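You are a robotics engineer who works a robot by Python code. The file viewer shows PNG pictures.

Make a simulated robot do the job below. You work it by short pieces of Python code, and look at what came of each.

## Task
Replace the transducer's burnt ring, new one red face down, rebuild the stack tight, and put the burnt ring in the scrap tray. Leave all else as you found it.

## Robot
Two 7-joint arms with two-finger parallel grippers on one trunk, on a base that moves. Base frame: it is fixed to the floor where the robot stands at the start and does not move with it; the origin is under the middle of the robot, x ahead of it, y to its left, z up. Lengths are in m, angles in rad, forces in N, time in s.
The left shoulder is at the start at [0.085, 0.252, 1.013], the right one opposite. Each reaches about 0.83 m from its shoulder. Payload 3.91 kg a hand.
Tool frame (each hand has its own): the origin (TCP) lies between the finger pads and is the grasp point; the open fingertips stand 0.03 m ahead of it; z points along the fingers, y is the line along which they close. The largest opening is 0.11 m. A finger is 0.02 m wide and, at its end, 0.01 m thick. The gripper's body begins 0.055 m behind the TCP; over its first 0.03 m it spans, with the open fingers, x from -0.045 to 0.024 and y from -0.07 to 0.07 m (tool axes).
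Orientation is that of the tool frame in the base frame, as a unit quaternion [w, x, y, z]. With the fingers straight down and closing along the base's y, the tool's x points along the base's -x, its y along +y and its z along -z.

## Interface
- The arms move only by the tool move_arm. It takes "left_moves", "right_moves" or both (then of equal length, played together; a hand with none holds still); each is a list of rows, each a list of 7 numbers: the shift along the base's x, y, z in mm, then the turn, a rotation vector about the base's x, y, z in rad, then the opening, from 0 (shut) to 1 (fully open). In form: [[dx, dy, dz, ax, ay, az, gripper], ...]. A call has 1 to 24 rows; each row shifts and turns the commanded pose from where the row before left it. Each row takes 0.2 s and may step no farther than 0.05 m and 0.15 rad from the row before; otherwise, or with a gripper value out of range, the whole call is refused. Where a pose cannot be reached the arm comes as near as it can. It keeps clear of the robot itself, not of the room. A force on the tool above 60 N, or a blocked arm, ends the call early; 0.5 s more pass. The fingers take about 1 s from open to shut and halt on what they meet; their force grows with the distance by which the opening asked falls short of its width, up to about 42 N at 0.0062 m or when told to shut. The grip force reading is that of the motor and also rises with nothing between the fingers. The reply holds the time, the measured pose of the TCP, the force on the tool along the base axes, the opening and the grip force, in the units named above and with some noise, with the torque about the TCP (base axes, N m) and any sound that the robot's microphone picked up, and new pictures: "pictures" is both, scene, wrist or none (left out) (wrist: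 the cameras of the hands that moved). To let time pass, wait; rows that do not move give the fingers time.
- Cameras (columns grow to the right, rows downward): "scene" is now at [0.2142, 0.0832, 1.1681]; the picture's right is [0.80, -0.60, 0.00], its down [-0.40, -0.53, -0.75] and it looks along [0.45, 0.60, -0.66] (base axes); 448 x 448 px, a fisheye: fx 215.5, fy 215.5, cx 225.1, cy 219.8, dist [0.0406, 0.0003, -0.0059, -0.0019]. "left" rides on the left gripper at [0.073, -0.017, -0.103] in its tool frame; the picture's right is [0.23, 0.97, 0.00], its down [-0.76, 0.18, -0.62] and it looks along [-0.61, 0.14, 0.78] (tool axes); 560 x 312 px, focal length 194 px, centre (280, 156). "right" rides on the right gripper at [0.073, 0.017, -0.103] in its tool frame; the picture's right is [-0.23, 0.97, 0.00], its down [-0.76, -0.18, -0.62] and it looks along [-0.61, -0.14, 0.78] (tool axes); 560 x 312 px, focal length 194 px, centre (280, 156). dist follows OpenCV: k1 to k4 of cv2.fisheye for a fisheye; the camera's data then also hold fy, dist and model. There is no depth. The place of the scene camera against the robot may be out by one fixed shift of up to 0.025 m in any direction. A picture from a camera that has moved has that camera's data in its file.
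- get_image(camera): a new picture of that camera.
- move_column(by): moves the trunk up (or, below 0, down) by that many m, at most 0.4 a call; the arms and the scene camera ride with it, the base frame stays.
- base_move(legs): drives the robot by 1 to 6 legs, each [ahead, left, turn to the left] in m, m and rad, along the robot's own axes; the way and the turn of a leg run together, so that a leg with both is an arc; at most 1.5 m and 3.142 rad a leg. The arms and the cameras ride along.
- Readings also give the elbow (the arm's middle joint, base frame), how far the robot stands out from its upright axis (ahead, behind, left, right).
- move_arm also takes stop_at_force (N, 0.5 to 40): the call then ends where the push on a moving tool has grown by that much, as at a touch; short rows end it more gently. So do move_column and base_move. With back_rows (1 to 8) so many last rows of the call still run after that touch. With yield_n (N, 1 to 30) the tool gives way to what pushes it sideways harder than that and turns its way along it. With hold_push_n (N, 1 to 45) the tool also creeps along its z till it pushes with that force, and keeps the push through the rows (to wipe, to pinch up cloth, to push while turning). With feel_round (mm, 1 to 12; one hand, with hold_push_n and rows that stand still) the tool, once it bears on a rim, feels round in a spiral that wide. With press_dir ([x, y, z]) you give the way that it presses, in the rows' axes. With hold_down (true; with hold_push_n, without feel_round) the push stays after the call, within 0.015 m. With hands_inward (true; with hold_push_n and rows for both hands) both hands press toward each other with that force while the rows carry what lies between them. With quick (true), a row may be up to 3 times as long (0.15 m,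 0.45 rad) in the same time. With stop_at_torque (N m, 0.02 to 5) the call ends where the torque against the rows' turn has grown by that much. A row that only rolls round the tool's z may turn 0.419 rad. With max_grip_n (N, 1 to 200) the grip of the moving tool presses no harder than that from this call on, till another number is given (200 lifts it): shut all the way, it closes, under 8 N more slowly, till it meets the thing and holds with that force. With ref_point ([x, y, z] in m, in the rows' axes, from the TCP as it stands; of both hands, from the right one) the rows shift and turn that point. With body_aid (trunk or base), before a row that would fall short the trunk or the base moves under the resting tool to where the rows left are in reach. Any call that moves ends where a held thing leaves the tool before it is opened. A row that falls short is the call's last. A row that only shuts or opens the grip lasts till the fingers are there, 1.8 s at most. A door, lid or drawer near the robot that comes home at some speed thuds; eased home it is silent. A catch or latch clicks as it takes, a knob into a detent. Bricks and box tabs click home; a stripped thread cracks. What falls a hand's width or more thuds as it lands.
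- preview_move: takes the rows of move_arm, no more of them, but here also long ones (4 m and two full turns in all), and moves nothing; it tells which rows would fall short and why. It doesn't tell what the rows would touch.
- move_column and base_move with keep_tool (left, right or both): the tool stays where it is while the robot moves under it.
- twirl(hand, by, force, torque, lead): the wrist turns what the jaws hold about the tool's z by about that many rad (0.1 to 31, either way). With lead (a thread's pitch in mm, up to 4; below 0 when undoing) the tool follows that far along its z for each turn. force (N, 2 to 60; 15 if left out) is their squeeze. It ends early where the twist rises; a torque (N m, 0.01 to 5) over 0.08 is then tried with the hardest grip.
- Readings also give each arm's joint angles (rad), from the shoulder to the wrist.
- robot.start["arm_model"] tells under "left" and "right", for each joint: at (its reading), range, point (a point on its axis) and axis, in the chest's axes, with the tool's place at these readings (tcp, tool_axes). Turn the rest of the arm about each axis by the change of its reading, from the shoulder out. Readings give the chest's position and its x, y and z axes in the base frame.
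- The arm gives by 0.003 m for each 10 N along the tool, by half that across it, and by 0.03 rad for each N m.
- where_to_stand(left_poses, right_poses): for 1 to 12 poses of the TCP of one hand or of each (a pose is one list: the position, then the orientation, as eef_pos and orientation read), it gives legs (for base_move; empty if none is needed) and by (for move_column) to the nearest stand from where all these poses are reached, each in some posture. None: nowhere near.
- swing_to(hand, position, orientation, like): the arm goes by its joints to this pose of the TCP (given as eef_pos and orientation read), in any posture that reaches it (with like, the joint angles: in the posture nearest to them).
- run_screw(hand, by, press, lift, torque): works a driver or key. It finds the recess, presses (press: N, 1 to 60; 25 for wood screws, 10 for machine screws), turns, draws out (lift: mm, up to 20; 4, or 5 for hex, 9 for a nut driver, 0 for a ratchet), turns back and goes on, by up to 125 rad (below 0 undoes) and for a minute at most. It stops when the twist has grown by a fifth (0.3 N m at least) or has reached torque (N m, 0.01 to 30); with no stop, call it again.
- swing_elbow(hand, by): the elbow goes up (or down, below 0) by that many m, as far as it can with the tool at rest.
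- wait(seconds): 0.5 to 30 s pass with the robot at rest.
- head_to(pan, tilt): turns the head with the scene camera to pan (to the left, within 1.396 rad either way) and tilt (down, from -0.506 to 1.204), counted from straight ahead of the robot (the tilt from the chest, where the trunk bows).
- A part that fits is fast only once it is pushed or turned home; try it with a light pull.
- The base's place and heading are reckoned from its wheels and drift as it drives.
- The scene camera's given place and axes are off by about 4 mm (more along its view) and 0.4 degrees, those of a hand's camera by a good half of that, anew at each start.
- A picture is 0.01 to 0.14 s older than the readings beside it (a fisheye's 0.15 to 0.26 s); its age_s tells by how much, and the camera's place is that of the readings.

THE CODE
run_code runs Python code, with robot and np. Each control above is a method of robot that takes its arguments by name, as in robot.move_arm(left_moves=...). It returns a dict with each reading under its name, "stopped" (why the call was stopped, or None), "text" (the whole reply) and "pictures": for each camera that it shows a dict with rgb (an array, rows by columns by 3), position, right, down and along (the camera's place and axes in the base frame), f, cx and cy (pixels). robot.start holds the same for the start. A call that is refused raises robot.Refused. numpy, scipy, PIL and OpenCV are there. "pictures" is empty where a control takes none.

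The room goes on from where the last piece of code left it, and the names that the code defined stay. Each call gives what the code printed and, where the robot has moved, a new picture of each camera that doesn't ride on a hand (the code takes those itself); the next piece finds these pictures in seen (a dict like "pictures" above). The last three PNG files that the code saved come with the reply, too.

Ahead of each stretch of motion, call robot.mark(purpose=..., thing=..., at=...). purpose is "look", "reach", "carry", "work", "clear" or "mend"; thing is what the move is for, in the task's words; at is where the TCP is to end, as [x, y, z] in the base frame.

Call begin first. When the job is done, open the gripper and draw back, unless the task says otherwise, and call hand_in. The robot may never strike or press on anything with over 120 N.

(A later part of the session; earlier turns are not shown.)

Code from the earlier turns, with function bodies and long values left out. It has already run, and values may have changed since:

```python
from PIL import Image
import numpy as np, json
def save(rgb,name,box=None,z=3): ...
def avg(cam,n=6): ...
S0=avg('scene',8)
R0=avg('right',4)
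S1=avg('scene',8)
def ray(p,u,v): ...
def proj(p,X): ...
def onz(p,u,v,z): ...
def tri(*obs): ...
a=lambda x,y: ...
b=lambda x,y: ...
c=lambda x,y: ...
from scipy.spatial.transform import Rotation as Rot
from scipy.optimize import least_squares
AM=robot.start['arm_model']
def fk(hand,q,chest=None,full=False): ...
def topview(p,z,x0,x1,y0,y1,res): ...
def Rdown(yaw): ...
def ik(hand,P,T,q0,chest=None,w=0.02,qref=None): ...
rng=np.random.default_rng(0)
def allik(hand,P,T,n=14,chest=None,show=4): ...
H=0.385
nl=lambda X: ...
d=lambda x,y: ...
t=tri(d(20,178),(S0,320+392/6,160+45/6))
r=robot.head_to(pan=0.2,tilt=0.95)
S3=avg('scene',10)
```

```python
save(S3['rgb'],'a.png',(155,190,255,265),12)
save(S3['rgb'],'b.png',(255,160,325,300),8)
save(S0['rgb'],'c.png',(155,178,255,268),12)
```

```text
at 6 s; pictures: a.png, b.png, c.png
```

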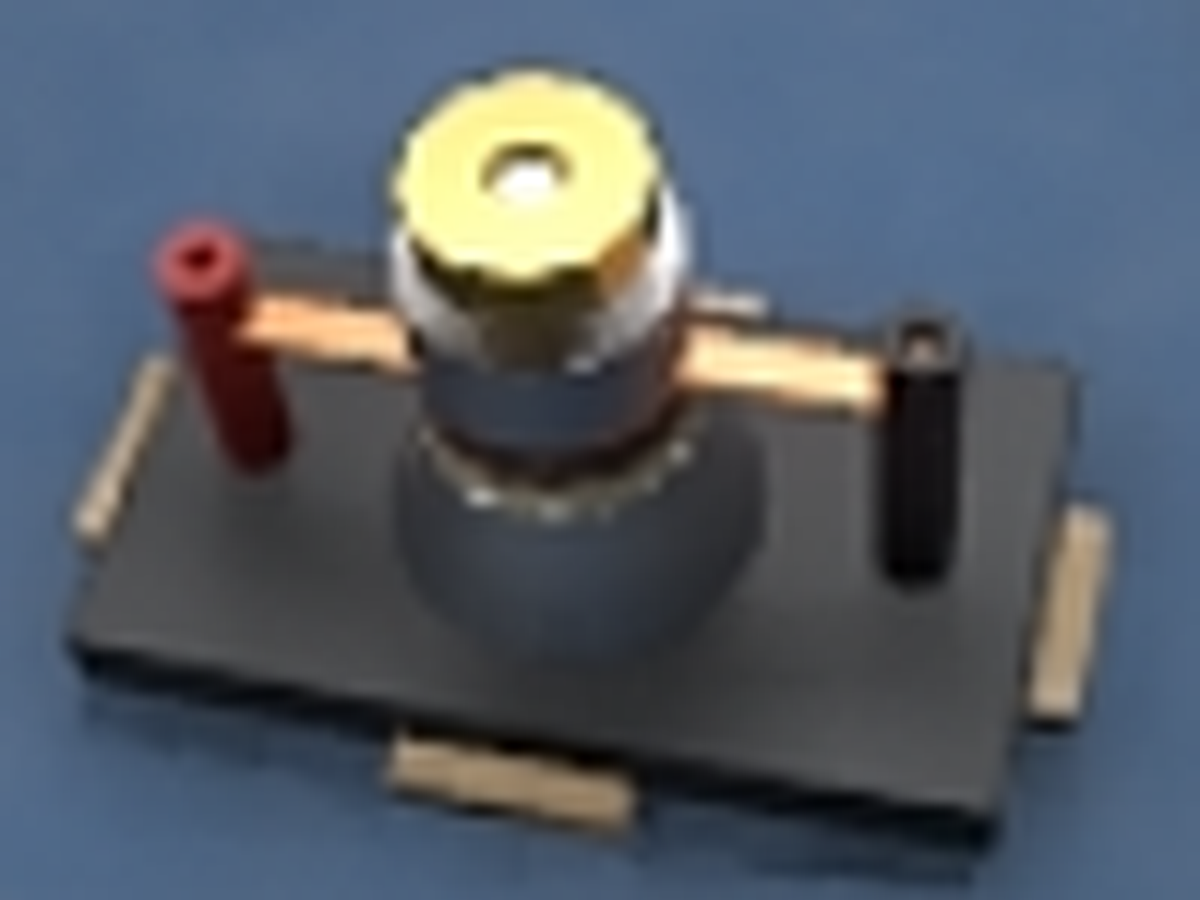

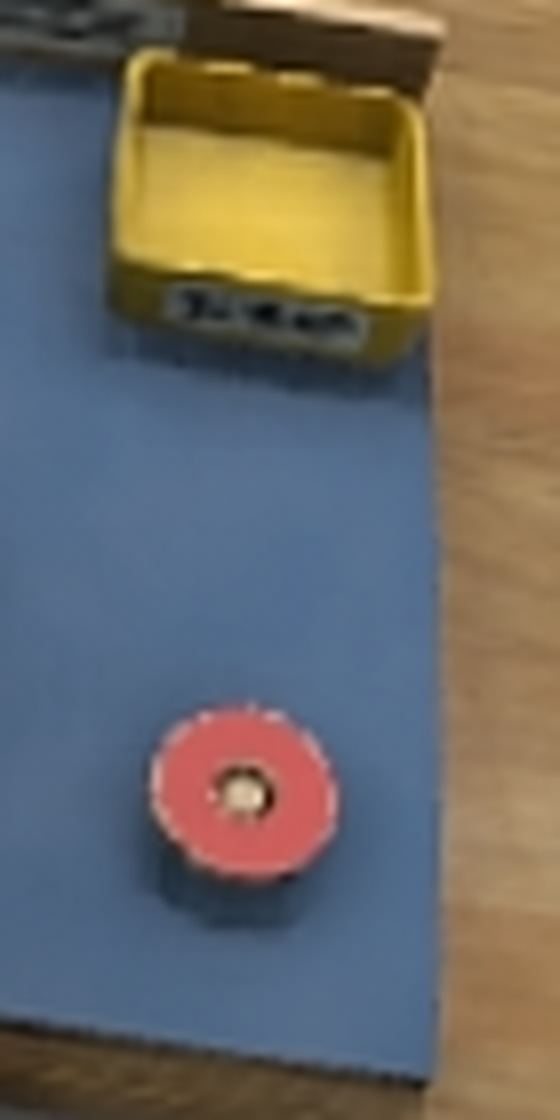

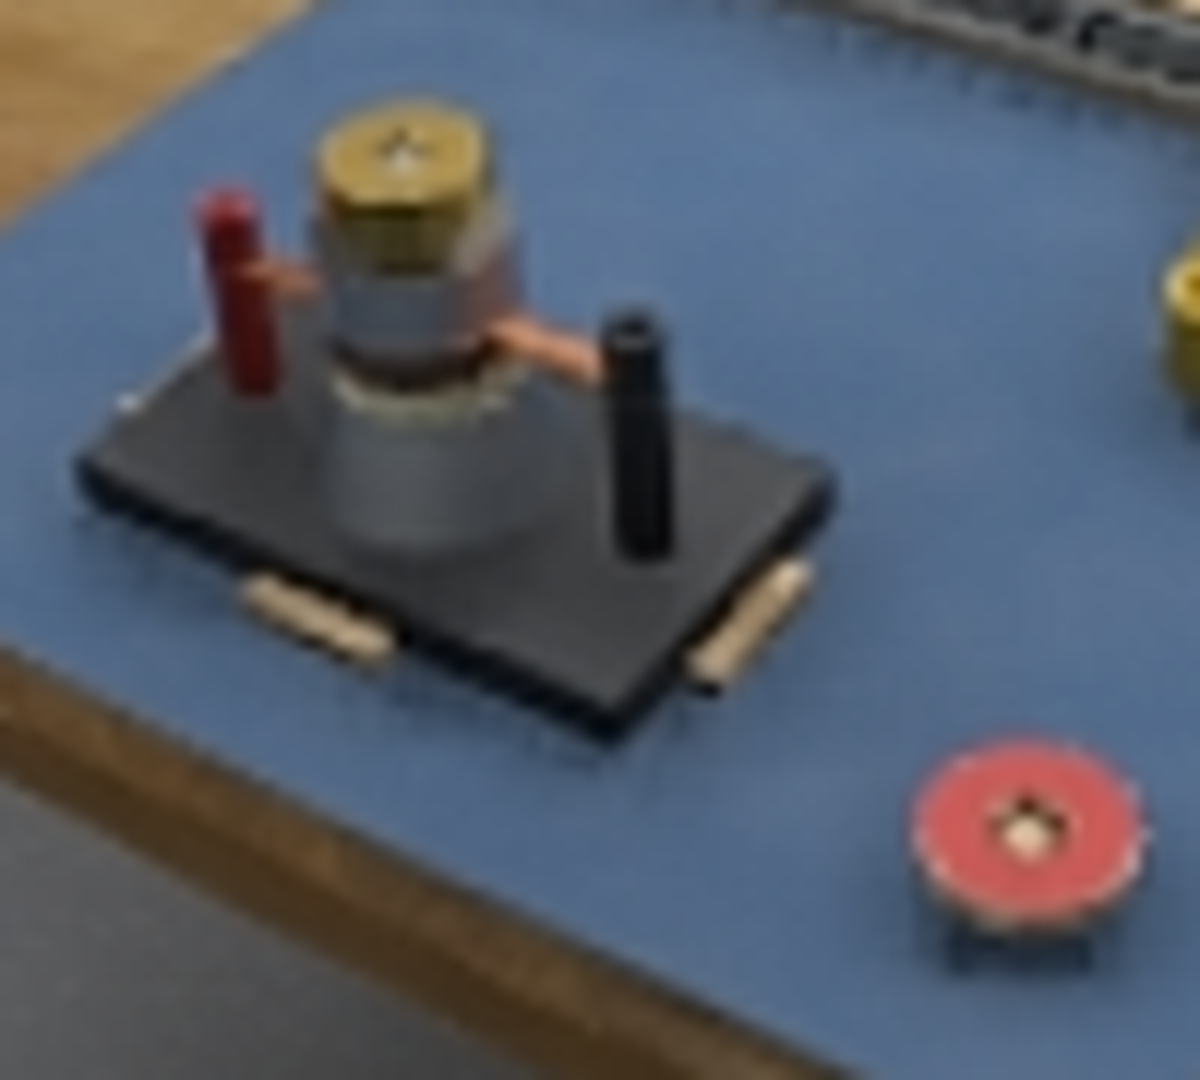

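```python
e=lambda x,y:(S3,155+x/12,190+y/12)
f_=lambda x,y:(S3,255+x/8,160+y/8)
g=lambda x,y:(S0,155+x/12,178+y/12)
for n,o in [('nut',(e(527,174),g(402,150))),('red',(e(201,258),g(228,205))),('black',(e(922,343),g(632,333))),('ring',(f_(244,793),g(1029,824))),
 ('plNL',(e(68,638),g(76,462))),('plNR',(e(998,815),g(612,708))),('plFR',(e(1075,368),g(836,472))),('matNR',(f_(431,1082),a(775,830))),('matNL',((S3,283/2.5,637/2.5),a(57,462))),
 ('blktab',(e(790,368),g(560,352))),('tray',(f_(113,258),a(795,372))),('tray',(f_(430,303),a(968,437))),('tray',(f_(420,95),a(1027,343))),('tray',(f_(135,52),a(862,292)))]:
    print(n,*tri(*o))
print('nut w',np.linalg.norm(onz(*e(395,174),.85)-onz(*e(660,174),.85)),'mass',np.linalg.norm(onz(*e(388,240),.835)-onz(*e(692,240),.835)),'ring',np.linalg.norm(onz(*f_(149,793),.775)-onz(*f_(340,793),.775)))
def chest(r): return (np.array(r['chest position']),np.array(r['chest axes']).T)
CH=chest(r);H=0.392
for yaw in (0,0.8,1.57):
    print(yaw);allik('left',[0.41,0.51,0.95],Rdown(H+yaw),chest=CH)
```

```text
nut [0.4109 0.5074 0.8613] [0.0008, 0.0008]
red [0.3895 0.5619 0.8258] [0.001, 0.001]
black [0.4338 0.4539 0.8344] [0.0005, 0.0005]
ring [0.4484 0.3369 0.7754] [0.0011, 0.0011]
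plNL [0.3402 0.5646 0.7705] [0.0005, 0.0005]
plNR [0.4004 0.416  0.7736] [0.0002, 0.0002]
plFR [0.4856 0.4523 0.7696] [0.0009, 0.0009]
matNR [0.413  0.2628 0.7595] [0.0011, 0.0011]
matNL [0.2587 0.6418 0.7572] [0.001, 0.001]
blktab [0.4271 0.4735 0.8202] [0.0003, 0.0003]
tray [0.5777 0.4412 0.7874] [0.0029, 0.0029]
tray [0.6106 0.3543 0.7907] [0.0003, 0.0003]
tray [0.6957 0.3878 0.7908] [0.0008, 0.0008]
tray [0.661  0.4756 0.7872] [0.0004, 0.0004]
nut w 0.040078785660662586 mass 0.04729074992692629 ring 0.04819509693105369
0
    0.07 [ 2.19  0.51 -1.18  1.9  -1.43  1.94 -1.73] [0.24 0.74 1.03]
    0.01 [ 2.13  0.49 -1.11  1.9   1.67 -2.    1.42] [0.24 0.73 1.01]
0.8
    0.09 [ 2.21  0.52 -1.2   1.9  -1.42  1.92 -0.93] [0.23 0.74 1.03]
    0.01 [ 2.13  0.49 -1.11  1.9   1.67 -2.    2.22] [0.24 0.73 1.01]
1.57
    0.11 [ 2.22  0.52 -1.23  1.9  -1.41  1.9  -0.16] [0.23 0.74 1.04]
    0.01 [ 2.13  0.49 -1.11  1.9   1.67 -2.    2.99] [0.24 0.73 1.01]
at 6 s; pictures: none, as the robot has not moved
```

```python
def quat(T):
    q=Rot.from_matrix(T).as_quat();return [float(q[3]),float(q[0]),float(q[1]),float(q[2])]
def mat(q): return Rot.from_quat([q[1],q[2],q[3],q[0]]).as_matrix()
Y0=H+np.pi/2
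robot.mark(purpose='reach',thing='stack nut',at=[0.411,0.507,0.877])
r=robot.swing_to(hand='left',position=[0.411,0.507,0.955],orientation=quat(Rdown(Y0)),like=[2.35,0.52,-1.4,1.9,-1.35,1.72,-0.2])
print(r['text'])
L1=avg('left',6);L1r=r
save(L1['rgb'],'a.png',None,2.5)
print(proj(L1,[[0.411,0.507,0.861],[0.4338,0.4539,0.8344],[0.3895,0.5619,0.8258]]))
```

```text
time: 12.2
left_eef_pos: [0.4109, 0.5063, 0.9546]
left_orientation: [0.0, 0.832, -0.554, 0.001]
left_wrist_force: [0.5, -0.6, -0.8]
left_wrist_torque: [-0.02, 0.0, 0.01]
left_gripper_width: 0.11
left_finger_force: 0.1
left_joint angles: [2.354, 0.538, -1.372, 1.885, -1.337, 1.791, -0.178]
left_elbow: [0.2241, 0.7403, 1.0702]
right_eef_pos: [0.4704, 0.0679, 1.0639]
right_orientation: [0.0, -0.195, 0.981, 0.0]
right_wrist_force: [-0.8, 0.0, 0.1]
right_wrist_torque: [0.02, 0.03, 0.01]
right_gripper_width: 0.1101
right_finger_force: 0.1
right_joint angles: [0.44, 2.079, 0.77, 2.124, -0.841, 1.724, -2.285]
right_elbow: [0.3568, -0.2085, 1.1839]
trunk travel left (down, up): [-0.273, 0.242]
robot x, y, heading: [0.0256, 0.2278, 0.392]
stands out: [0.534, 0.319, 0.463, 0.611]
chest position: [0.0892, 0.255, 1.0241]
chest axes: [[0.7565, 0.3131, -0.5742], [-0.3824, 0.924, 0.0], [0.5306, 0.2196, 0.8187]]
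head pan, tilt: [0.201, 0.948]
[[280.9152  93.5917]
 [294.1085  25.672 ]
 [269.8492 125.2927]]
at 12 s; pictures: scene, a.png
```

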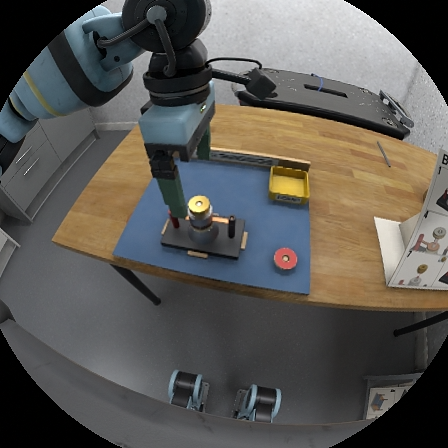

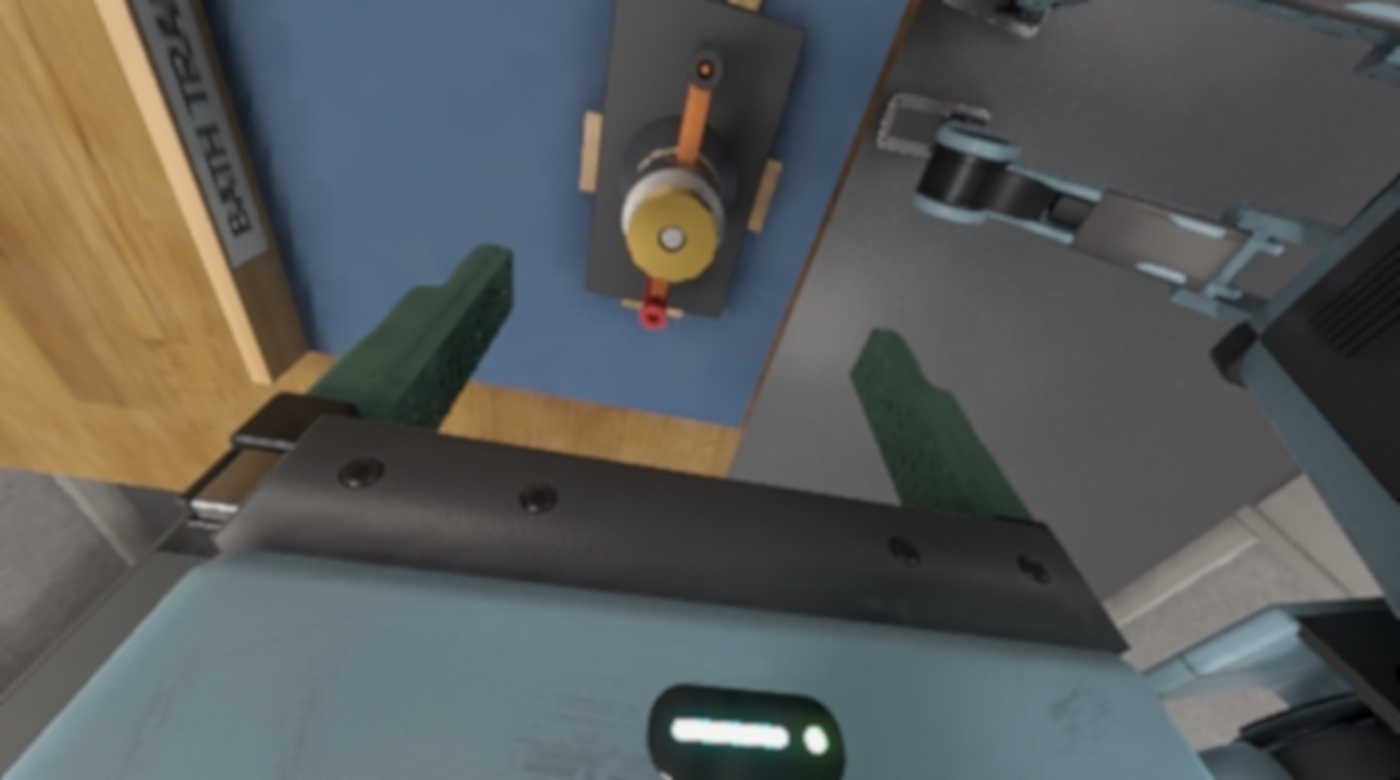

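```python
from PIL import ImageDraw
def draw(p,name,box,z,pts=(),lines=(),gamma=1.0):
    rgb=(255*(p['rgb']/255.)**gamma).astype(np.uint8)
    im=Image.fromarray(rgb).crop(box);im=im.resize((int(im.width*z),int(im.height*z)),Image.BICUBIC)
    D=ImageDraw.Draw(im)
    tr=lambda X:(proj(p,X)-np.array(box[:2]))*z
    for X in pts:
        u,v=tr(X)[0];D.line([u-5,v,u+5,v],fill=(0,255,0));D.line([u,v-5,u,v+5],fill=(0,255,0))
    for Ln in lines:
        uv=tr(Ln)
        if len(uv)>20:
            for u,v in uv: D.ellipse([u-1,v-1,u+1,v+1],fill=(0,255,255))
        else: D.line([tuple(x) for x in uv],fill=(0,255,255))
    im.save(name)
def circ(c,rad,T=np.eye(3),n=48):
    t=np.linspace(0,2*np.pi,n,endpoint=False);return np.array(c)+rad*(np.outer(np.cos(t),T[:,0])+np.outer(np.sin(t),T[:,1]))
def pose(r,h): return np.array(r[h+'_eef_pos']),mat(r[h+'_orientation'])
def fingers(r,h):
    P,T=pose(r,h);w=r[h+'_gripper_width']/2
    return [P+np.array([[.01,sg*w,0],[.01,sg*w,.03],[-.01,sg*w,.03],[-.01,sg*w,0]])@T.T for sg in(1,-1)]
draw(L1,'a.png',(150,80,400,190),5.5,lines=fingers(r,'left'),gamma=0.6)
draw(L1,'b.png',(225,5,325,145),8)
S4=avg('scene',10)
draw(S4,'c.png',(140,130,250,250),9,lines=fingers(r,'left'),gamma=0.7)
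```

```text
at 12 s; pictures: a.png, b.png, c.png
```

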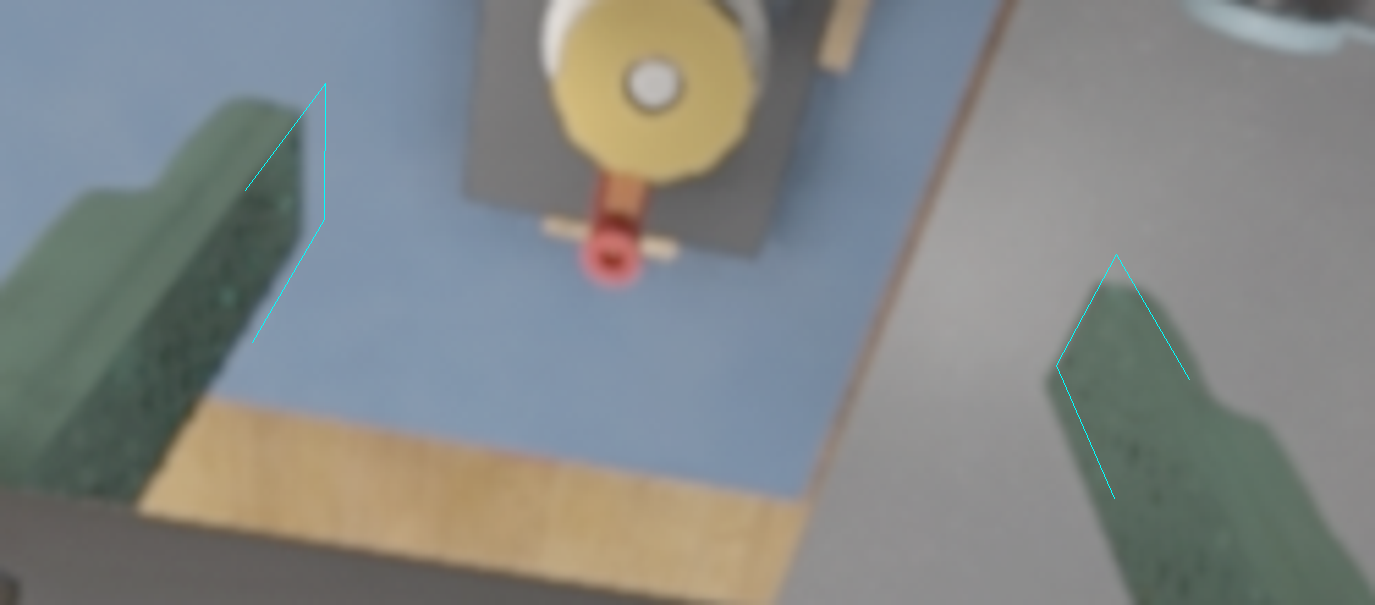

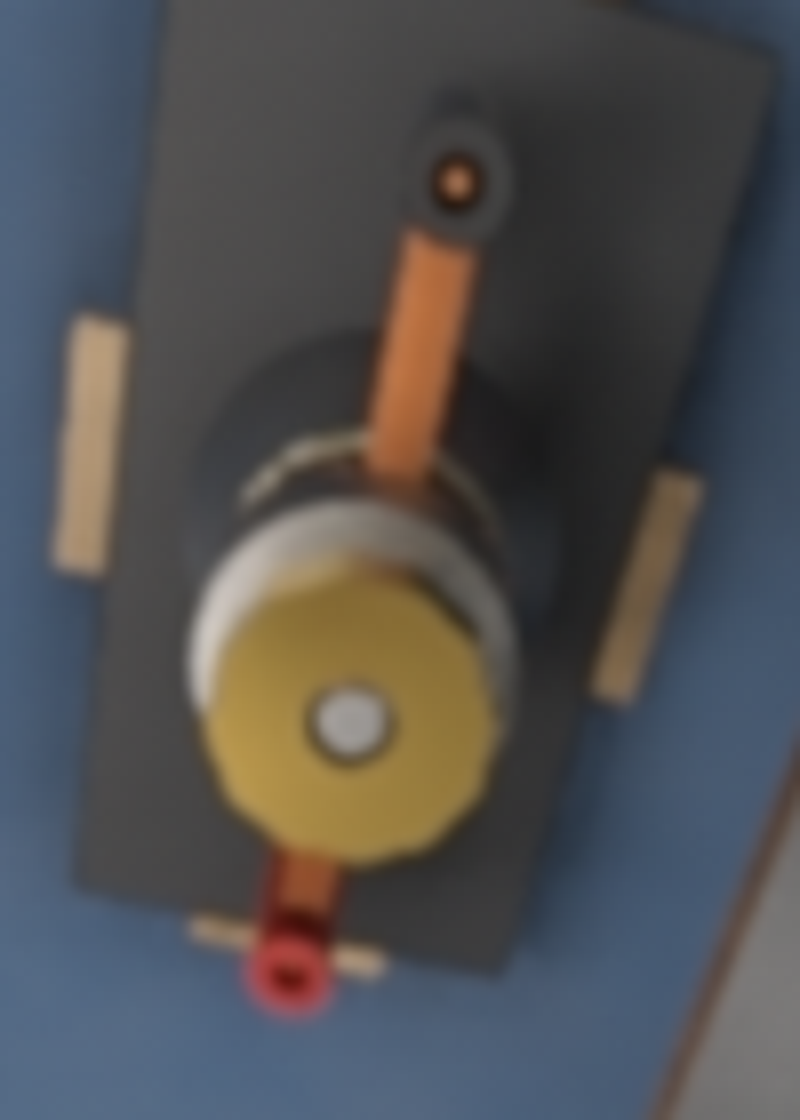

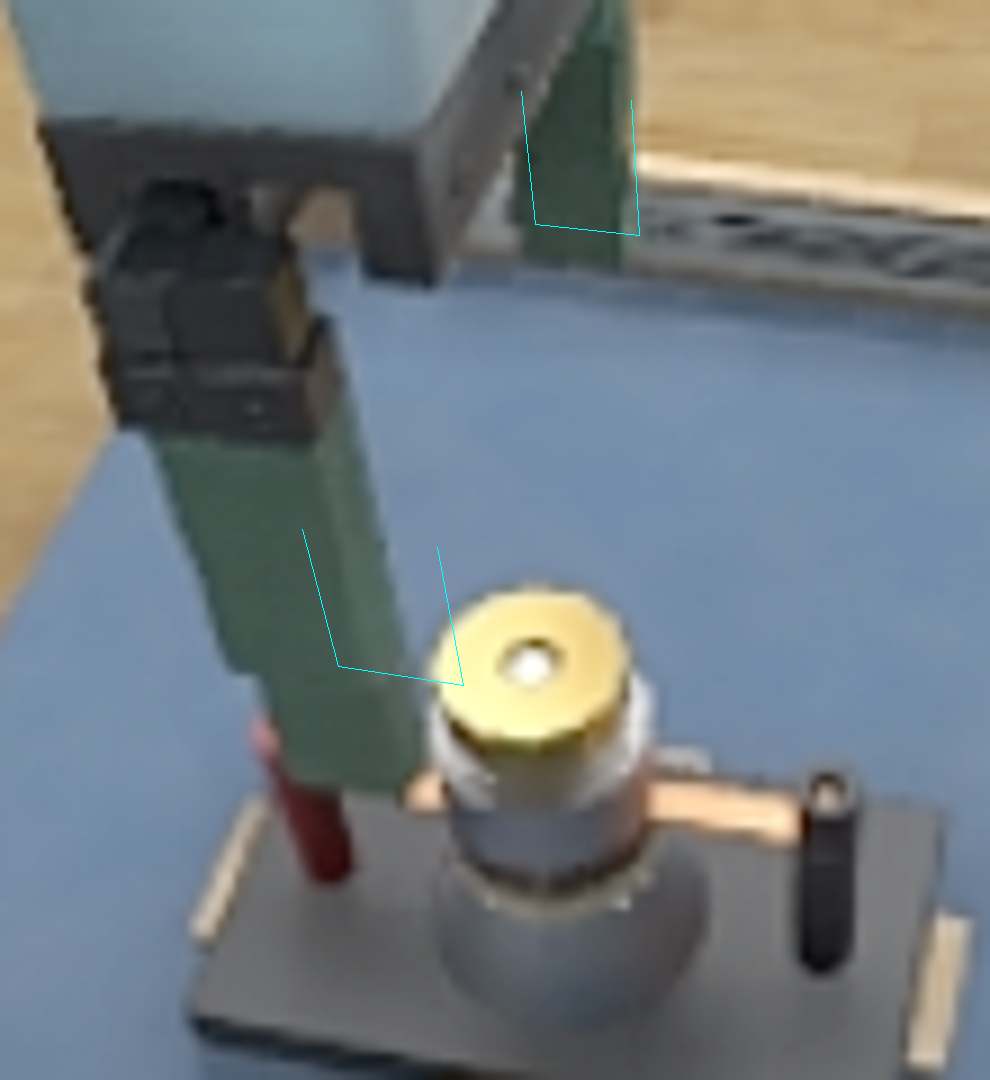

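```python
# bundle adjustment: camera corrections (camera axes) + named points
OBS=[]   # (cam, pic, u, v, name or fixed 3D point, sigma px)
def ob(cam,o,X,sg=0.5): OBS.append((cam,o[0],o[1],o[2],X,sg))
h1=lambda x,y:(L1,150+x/5.5,80+y/5.5);h2=lambda x,y:(L1,225+x/8,5+y/8);h3=lambda x,y:(S4,140+x/9,130+y/9)
P,T=pose(L1r,'left')
ob('left',h1(302,168),P+T@[0,-.055,.03],.7);ob('left',h1(1073,333),P+T@[0,.055,.03],.7)
ob('scene',h3(573,265),P+T@[0,-.055,.03],.6);ob('scene',h3(347,785),P+T@[0,.064,.03],1.)
for n,s3,s0,l1 in [('nut',e(527,174),g(402,150),h2(351,724)),('red',e(201,258),g(228,205),h2(290,977)),('black',e(922,343),g(632,333),h2(457,182)),('ring',f_(244,793),g(1029,824),None),
 ('plNL',e(68,638),g(76,462),h2(503,977)),('plNR',e(998,815),g(612,708),h2(781,55)),('plFR',e(1075,368),g(836,472),None),('matNR',f_(431,1082),a(775,830),None),
 ('matNL',(S3,283/2.5,637/2.5),a(57,462),h1(806,500)),('clN',e(513,778),g(318,618),h2(648,585)),('clL',e(125,447),None,h2(288,948))]:
    ob('scene',s3,n,.5)
    if s0: ob('scene0',s0,n,.6)
    if l1: ob('left',l1,n,.4)
COR={k:np.zeros(6) for k in('scene','left','right')};ODO=np.zeros(3)
def cor(p,cam,C=None,odo=None):
    C=COR if C is None else C;odo=ODO if odo is None else odo
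    x=C['scene' if cam=='scene0' else cam]
    A=np.stack([p['right'],p['down'],p['along']],1);q=dict(p)
    pos=np.array(p['position'])+A@x[:3];A=A@Rot.from_rotvec(x[3:]).as_matrix()
    if cam=='scene0':
        Rz=Rot.from_rotvec([0,0,odo[2]]).as_matrix();pos=Rz@pos+[odo[0],odo[1],0];A=Rz@A
    q.update(position=pos,right=A[:,0],down=A[:,1],along=A[:,2]);return q
PTS={};EXTRA=[]
def bundle(show=True):
    global ODO
    names=sorted({o[4] for o in OBS if isinstance(o[4],str)})
    for n in names:
        if n not in PTS:
            oo=[o[1:4] for o in OBS if isinstance(o[4],str) and o[4]==n];PTS[n]=onz(*oo[0],0.8)
    def un(x): return {'scene':x[:6],'left':x[6:12],'right':x[12:18]},x[18:21],{n:x[21+3*i:24+3*i] for i,n in enumerate(names)}
    def F(x):
        C,odo,pt=un(x);res=[]
        for cam,p,u,v,X,sg in OBS:
            res+=list((proj(cor(p,cam,C,odo),pt[X] if isinstance(X,str) else X)[0]-[u,v])/sg)
        res+=list(x[:21]/np.r_[[.012]*3,[.006]*3,[.002]*3,[.004]*3,[.002]*3,[.004]*3,.004,.004,.006])
        for fn in EXTRA: res+=list(np.atleast_1d(fn(pt)))
        return np.array(res)
    x0=np.r_[COR['scene'],COR['left'],COR['right'],ODO,np.concatenate([PTS[n] for n in names])]
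    s_=least_squares(F,x0,x_scale=0.001,loss='soft_l1')
    C,ODO,pt=un(s_.x);COR.update(C);PTS.update(pt)
    sd=un(np.sqrt(np.diag(np.linalg.pinv(s_.jac.T@s_.jac))))
    if show:
        print(COR,ODO)
        for n in names: print(n,pt[n],'nl',nl(pt[n]),'sd',sd[2][n])
        print('big res',[(o[0],o[4] if isinstance(o[4],str) else 'fix',s_.fun[2*i:2*i+2].round(1)) for i,o in enumerate(OBS) if np.abs(s_.fun[2*i:2*i+2]).max()>1.5])
bundle()
save(topview(cor(L1,'left'),PTS['nut'][2],PTS['nut'][0]-.03,PTS['nut'][0]+.03,PTS['nut'][1]-.03,PTS['nut'][1]+.03,0.0001),'a.png',None,1)
```

```text
{'scene': array([ 0.0022, -0.0099,  0.0102, -0.001 , -0.0033,  0.0022]), 'left': array([ 0.0022, -0.0019,  0.0015,  0.0057,  0.0019, -0.0018]), 'right': array([ 0.,  0., -0., -0., -0., -0.])} [-0.0015 -0.002  -0.004 ]
black [0.4416 0.4588 0.8371] nl [0.5834 0.2553 0.8371] sd [0.0007 0.0008 0.0024]
clL [0.3867 0.5918 0.7667] nl [0.5834 0.3992 0.7667] sd [0.0012 0.0025 0.0042]
clN [0.3743 0.4915 0.7686] nl [0.5337 0.3113 0.7686] sd [0.0012 0.0012 0.0035]
matNL [0.2688 0.6426 0.7637] nl [0.4939 0.4911 0.7637] sd [0.0025 0.0033 0.0043]
matNR [0.4225 0.2704 0.7589] nl [0.4938 0.0885 0.7589] sd [0.0025 0.0028 0.0042]
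nut [0.4197 0.5116 0.863 ] nl [0.5833 0.3125 0.863 ] sd [0.0006 0.001  0.0021]
plFR [0.4933 0.4578 0.7715] nl [0.6308 0.2346 0.7715] sd [0.0032 0.0025 0.0053]
plNL [0.3492 0.5673 0.7754] nl [0.5394 0.3908 0.7754] sd [0.0014 0.002  0.0036]
plNR [0.4093 0.4224 0.7755] nl [0.5396 0.234  0.7755] sd [0.001  0.0011 0.0033]
red [0.3979 0.5648 0.8291] nl [0.5835 0.37   0.8291] sd [0.0009 0.0017 0.0028]
ring [0.4572 0.344  0.7758] nl [0.5539 0.1432 0.7758] sd [0.0025 0.0022 0.0043]
big res []
at 12 s; pictures: a.png
```

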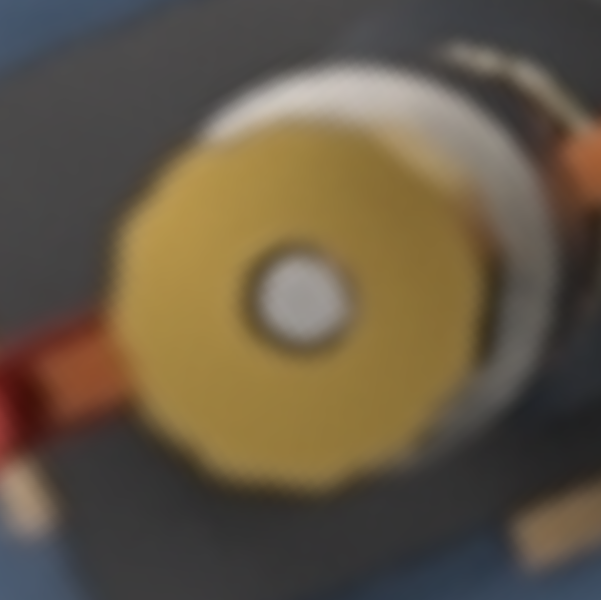

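```python
from scipy.interpolate import CubicSpline
from scipy.spatial.transform import Slerp
N=np.array([np.cos(H),np.sin(H),0]);Lv=np.array([-np.sin(H),np.cos(H),0]);Z=np.array([0,0,1.])
W=lambda n,l,z:n*N+l*Lv+z*Z
last=r
def brief(r,hs=('left',)):
    global last
    last=r
    for h in hs:
        P,T=pose(r,h)
        print(h,'t',r['time'],'nlz',nl(P),'yaw-H',round(float((np.arctan2(-T[1,0],-T[0,0])-H+np.pi)%(2*np.pi)-np.pi),3),'z',nl(T[:,2]).round(3),'F',nl(np.array(r[h+'_wrist_force'])).round(1),'M',nl(np.array(r[h+'_wrist_torque'])).round(2),'w',r[h+'_gripper_width'],'g',r[h+'_finger_force'],'q',r[h+'_joint angles'],'stop',r['stopped'])
    known=('time','left_','right_','trunk','robot x','stands','chest','head pan')
    ex=[l for l in r['text'].split('\n') if not l.startswith(known) or 'mean' in l]
    if ex: print('   ',ex)
    return r
def path(P0,T0,way,T1,g0,g1,vmax=0.04,wmax=0.13,rspan=(0,1),gspan=(0,1),blend=0.03,nmin=2):
    # polyline with rounded corners, eased timing
    pts=[np.array(P0)]+[np.array(w) for w in way];dense=[pts[0]]
    for i in range(1,len(pts)-1):
        a_,b_,c_=pts[i-1],pts[i],pts[i+1]
        la,lc=np.linalg.norm(b_-a_),np.linalg.norm(c_-b_)
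        A=b_+(a_-b_)/la*min(blend,la*.5);C=b_+(c_-b_)/lc*min(blend,lc*.5)
        dense+=[(1-t)**2*A+2*t*(1-t)*b_+t*t*C for t in np.linspace(0,1,12)]
    dense.append(pts[-1]);dense=np.array(dense)
    sl=np.r_[0,np.cumsum(np.linalg.norm(np.diff(dense,axis=0),axis=1)+1e-9)];sl/=sl[-1]
    rv=Rot.from_matrix(T1@T0.T).as_rotvec() if np.shape(T1)==(3,3) else np.array(T1)
    for n in range(nmin,200):
        t=np.linspace(0,1,n+1);u=t-0.6*np.sin(2*np.pi*t)/(2*np.pi) if n<8 else None
        if u is None:
            v=np.minimum(1,np.minimum(np.arange(1,n+1),np.arange(n,0,-1))/3.);u=np.r_[0,np.cumsum(v)]/v.sum()
        X=np.stack([np.interp(u,sl,dense[:,k]) for k in range(3)],1)
        ur=np.clip((u-rspan[0])/(rspan[1]-rspan[0]),0,1);ug=np.clip((u-gspan[0])/(gspan[1]-gspan[0]),0,1)
        dX=np.diff(X,axis=0);dR=np.outer(np.diff(ur),rv)
        if np.linalg.norm(dX,axis=1).max()<=vmax and np.linalg.norm(dR,axis=1).max()<=wmax:break
    return np.c_[dX*1000,dR,(g0+(g1-g0)*ug)[1:]].tolist()
G={'left':1.0,'right':1.0}
def rows(h,way,T1=None,g=None,**k):
    P,T=pose(last,h)
    if np.ndim(way)==1: way=[way]
    return path(P,T,way,T if T1 is None else T1,G[h],G[h] if g is None else g,**k)
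def run(h,R,**k):
    for i in range(0,len(R),24):
        r=robot.move_arm(**{h+'_moves':R[i:i+24]},**k);G[h]=R[i:i+24][-1][6]
        brief(r,(h,))
        if r['stopped']:break
    return r
still=lambda g,n=1:[[0,0,0,0,0,0,g]]*n
TL=Rdown(Y0)
r=run('left',rows('left',W(0.5833,0.3125,0.897),TL,0.56,vmax=0.025))
L2=avg('left',6);L2r=r;S5=avg('scene',8)
st=lambda z:W(*nl(PTS['nut'])[:2],z)
draw(cor(L2,'left'),'a.png',(200,0,360,190),6,pts=[PTS[k] for k in('nut','black','red')],lines=fingers(r,'left'),gamma=0.7)
draw(cor(S5,'scene'),'b.png',(150,160,260,270),9,lines=fingers(r,'left'),gamma=0.7)
```

```text
left t 13.4 nlz [0.5831 0.3135 0.8972] yaw-H 1.57 z [ 0. -0. -1.] F [-0.5  0.7  0.2] M [ 0.02  0.   -0.02] w 0.0617 g 0.1 q [2.283, 0.555, -1.466, 1.904, -1.436, 1.691, -0.213] stop None
    ["left joints allow a turn about the tool's z of: [2.793, -3.491]"]
at 13 s; pictures: scene, a.png, b.png
```

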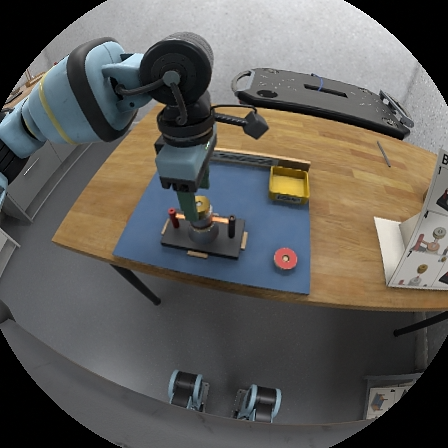

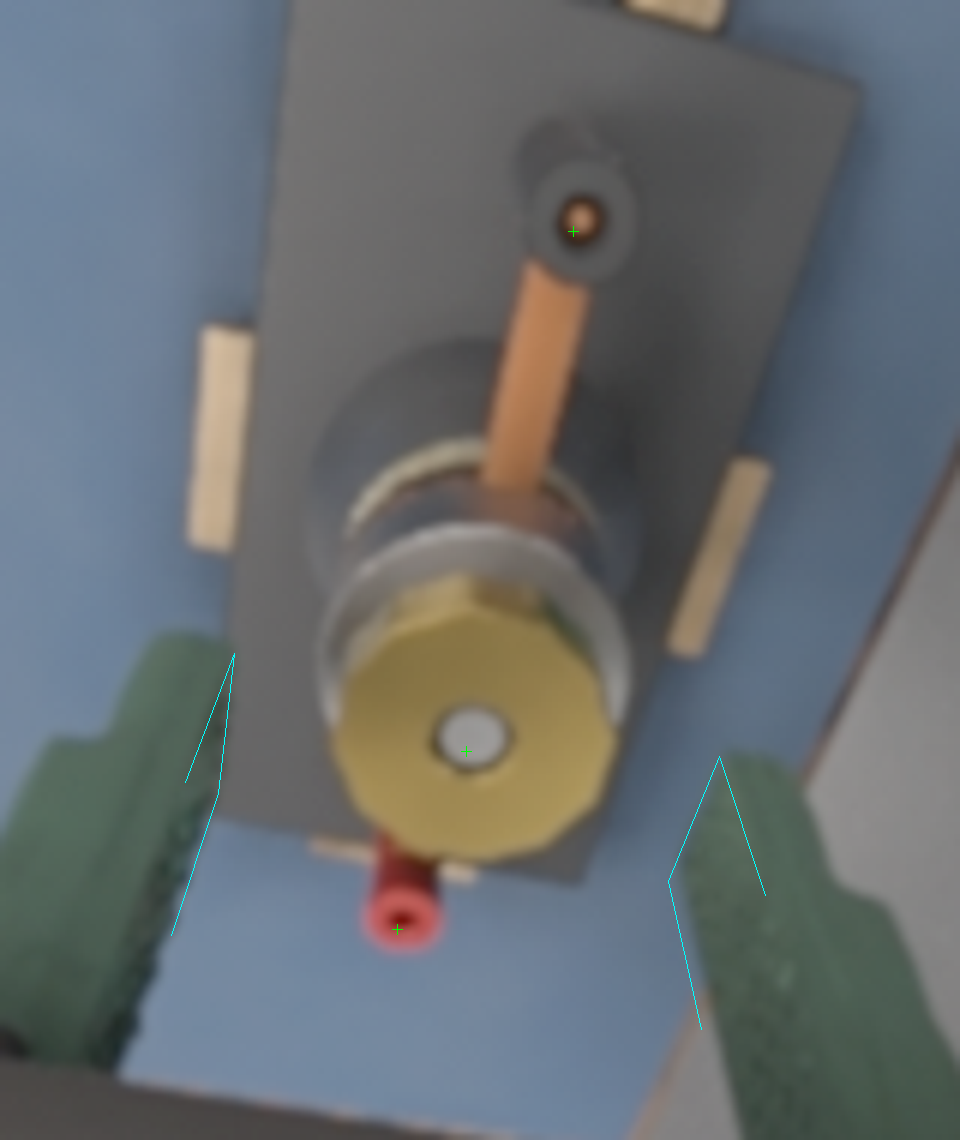

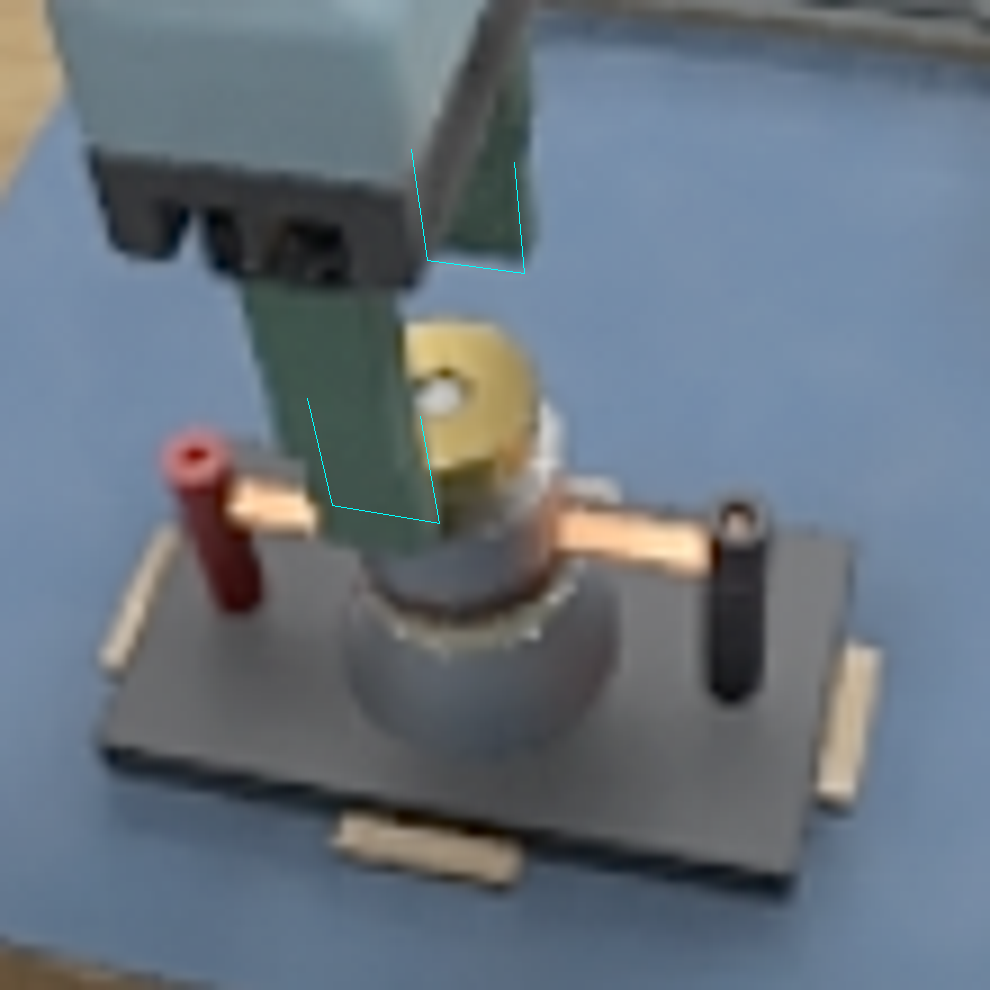

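```python
h4=lambda x,y:(L2,200+x/6,y/6);h5=lambda x,y:(S5,150+x/9,160+y/9)
for n,o in[('nut',h4(473,740)),('black',h4(581,220)),('red',h4(402,921)),('plNL',h4(582,885)),('plNR',h4(864,89)),('clN',h4(719,558))]: ob('left',o,n,.4)
P,T=pose(L2r,'left');w=L2r['left_gripper_width']/2
ob('left',h4(226,725),P+T@[0,-w,.03],.9);ob('left',h4(700,818),P+T@[0,w,.03],.9)
ob('scene',h5(484,251),P+T@[0,-w,.03],.8);ob('scene',h5(376,545),P+T@[0,w+.009,.03],1.)
bundle()
zn=PTS['nut'][2]
lv=[circ(st(zn),.0185),circ(st(zn-.016),.0225),circ(st(zn-.040),.0225),circ(st(zn-.055),.0235)]
draw(cor(L2,'left'),'a.png',(235,50,325,160),9,lines=lv,gamma=0.7)
draw(cor(S3,'scene'),'b.png',(175,190,230,250),16,lines=lv,gamma=0.7)
draw(cor(S0,'scene0'),'c.png',(165,180,220,235),16,lines=lv,gamma=0.7)
```

```text
{'scene': array([ 0.0018, -0.0101,  0.0083, -0.0057,  0.    , -0.0039]), 'left': array([0.0006, 0.0003, 0.0019, 0.0185, 0.0101, 0.0046]), 'right': array([ 0.,  0., -0., -0., -0., -0.])} [-0.0009 -0.0015 -0.0025]
black [0.4414 0.4575 0.8357] nl [0.5827 0.2542 0.8357] sd [0.0006 0.0006 0.002 ]
clL [0.386  0.5909 0.7629] nl [0.5824 0.3986 0.7629] sd [0.0012 0.0021 0.0035]
clN [0.3734 0.4893 0.767 ] nl [0.532  0.3095 0.767 ] sd [0.0011 0.001  0.0025]
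matNL [0.2671 0.642  0.7592] nl [0.4921 0.4913 0.7592] sd [0.0022 0.003  0.0034]
matNR [0.4219 0.2676 0.7601] nl [0.4922 0.0861 0.7601] sd [0.0025 0.0023 0.0041]
nut [0.4193 0.5113 0.8606] nl [0.5829 0.3124 0.8606] sd [0.0006 0.0008 0.0016]
plFR [0.4929 0.456  0.7704] nl [0.6297 0.2331 0.7704] sd [0.0032 0.0024 0.0049]
plNL [0.3481 0.5657 0.7722] nl [0.5379 0.3898 0.7722] sd [0.0013 0.0016 0.0026]
plNR [0.4086 0.42   0.7752] nl [0.538  0.232  0.7752] sd [0.001  0.0008 0.0025]
red [0.3973 0.5645 0.8257] nl [0.5829 0.3699 0.8257] sd [0.0008 0.0013 0.002 ]
ring [0.4567 0.3415 0.7761] nl [0.5525 0.1412 0.7761] sd [0.0026 0.002  0.0041]
big res [('left', 'fix', array([ 0. , -1.5]))]
at 13 s; pictures: a.png, b.png, c.png
```

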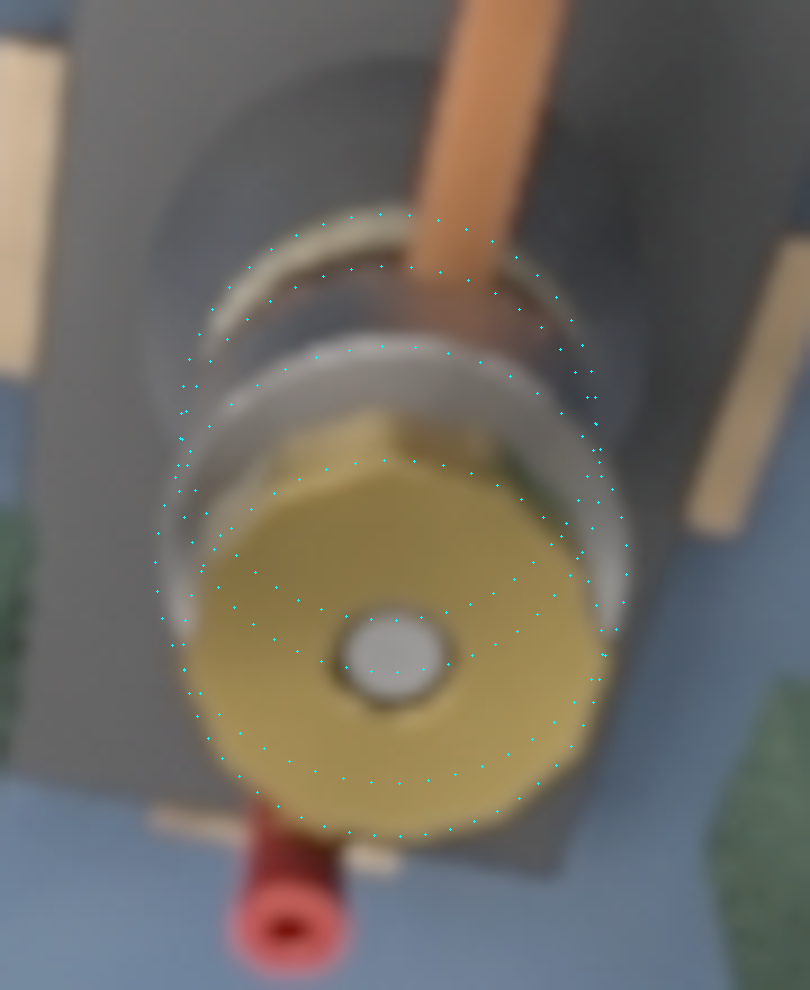

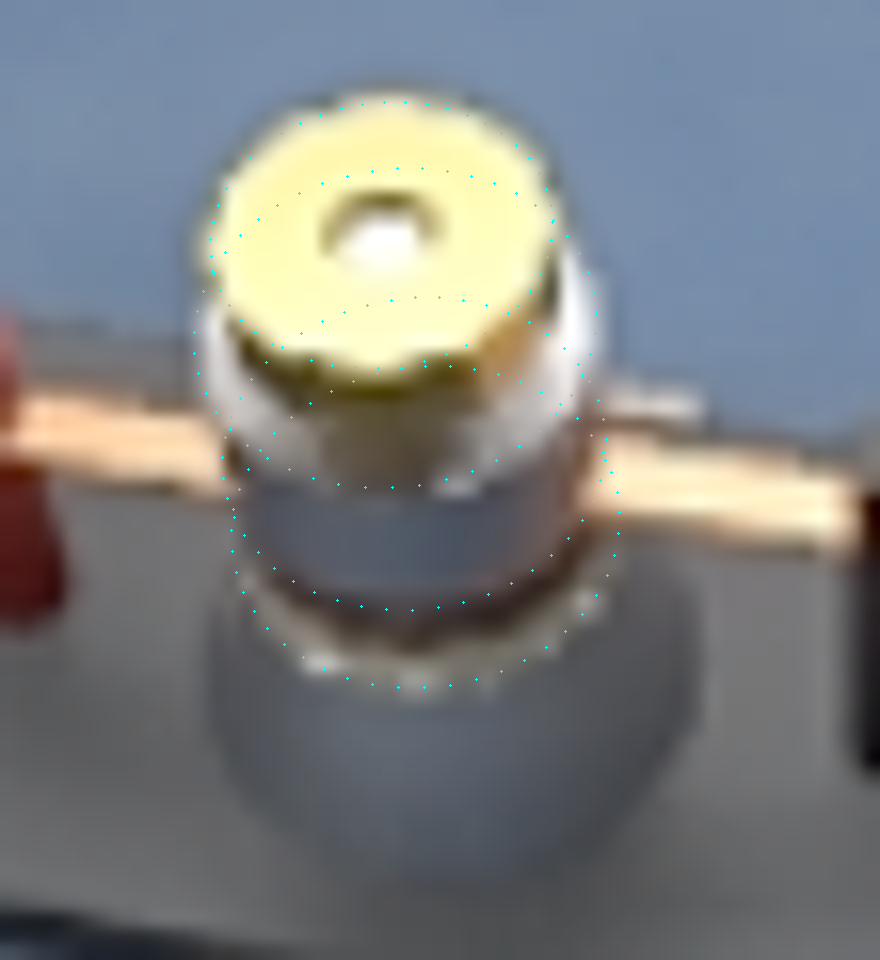

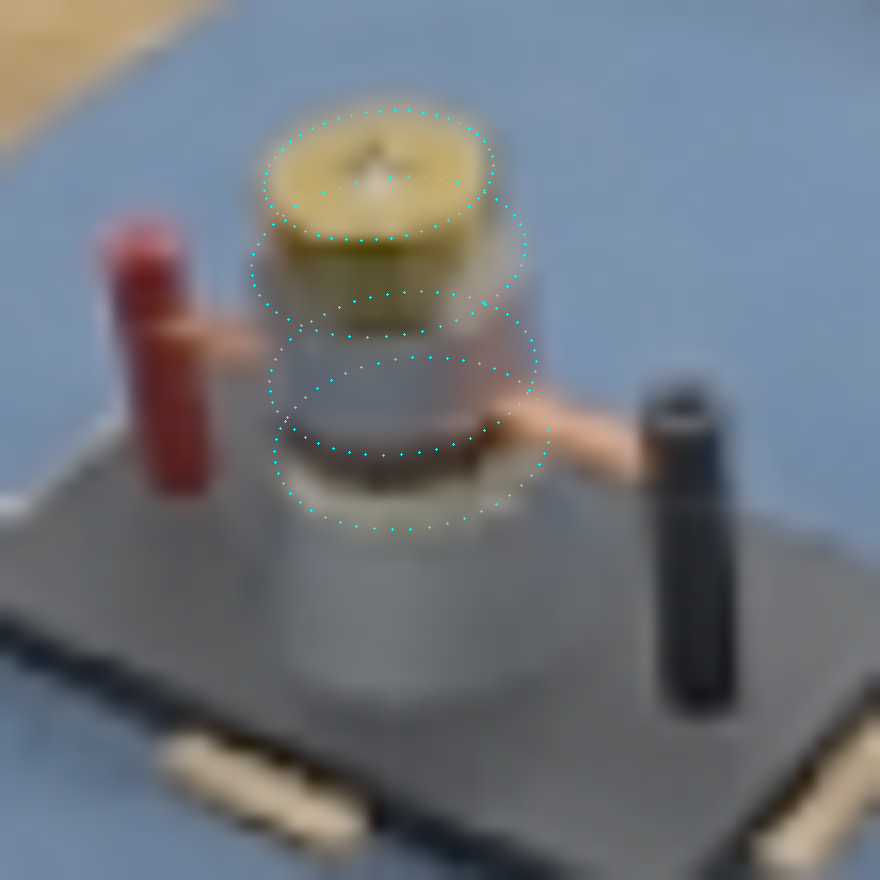

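```python
AX=np.array([0.5829,0.3124])
r=run('left',rows('left',W(*AX,0.8795),TL,0.43,vmax=0.01)+still(0.0),max_grip_n=200)
L3=avg('left',4);L3r=r
draw(cor(L3,'left'),'a.png',(200,0,360,200),5,pts=[PTS[k] for k in('nut','black','red')],lines=fingers(r,'left'),gamma=0.7)
```

```text
left t 14.7 nlz [0.5848 0.3131 0.8794] yaw-H 1.569 z [ 0.001 -0.002 -1.   ] F [ 2.3 -0.1  0.2] M [ 0.1  -0.01  0.04] w 0.0363 g 42.1 q [2.253, 0.56, -1.482, 1.92, -1.473, 1.667, -0.206] stop None
    ["left joints allow a turn about the tool's z of: [2.793, -3.142]"]
at 15 s; pictures: scene, a.png
```

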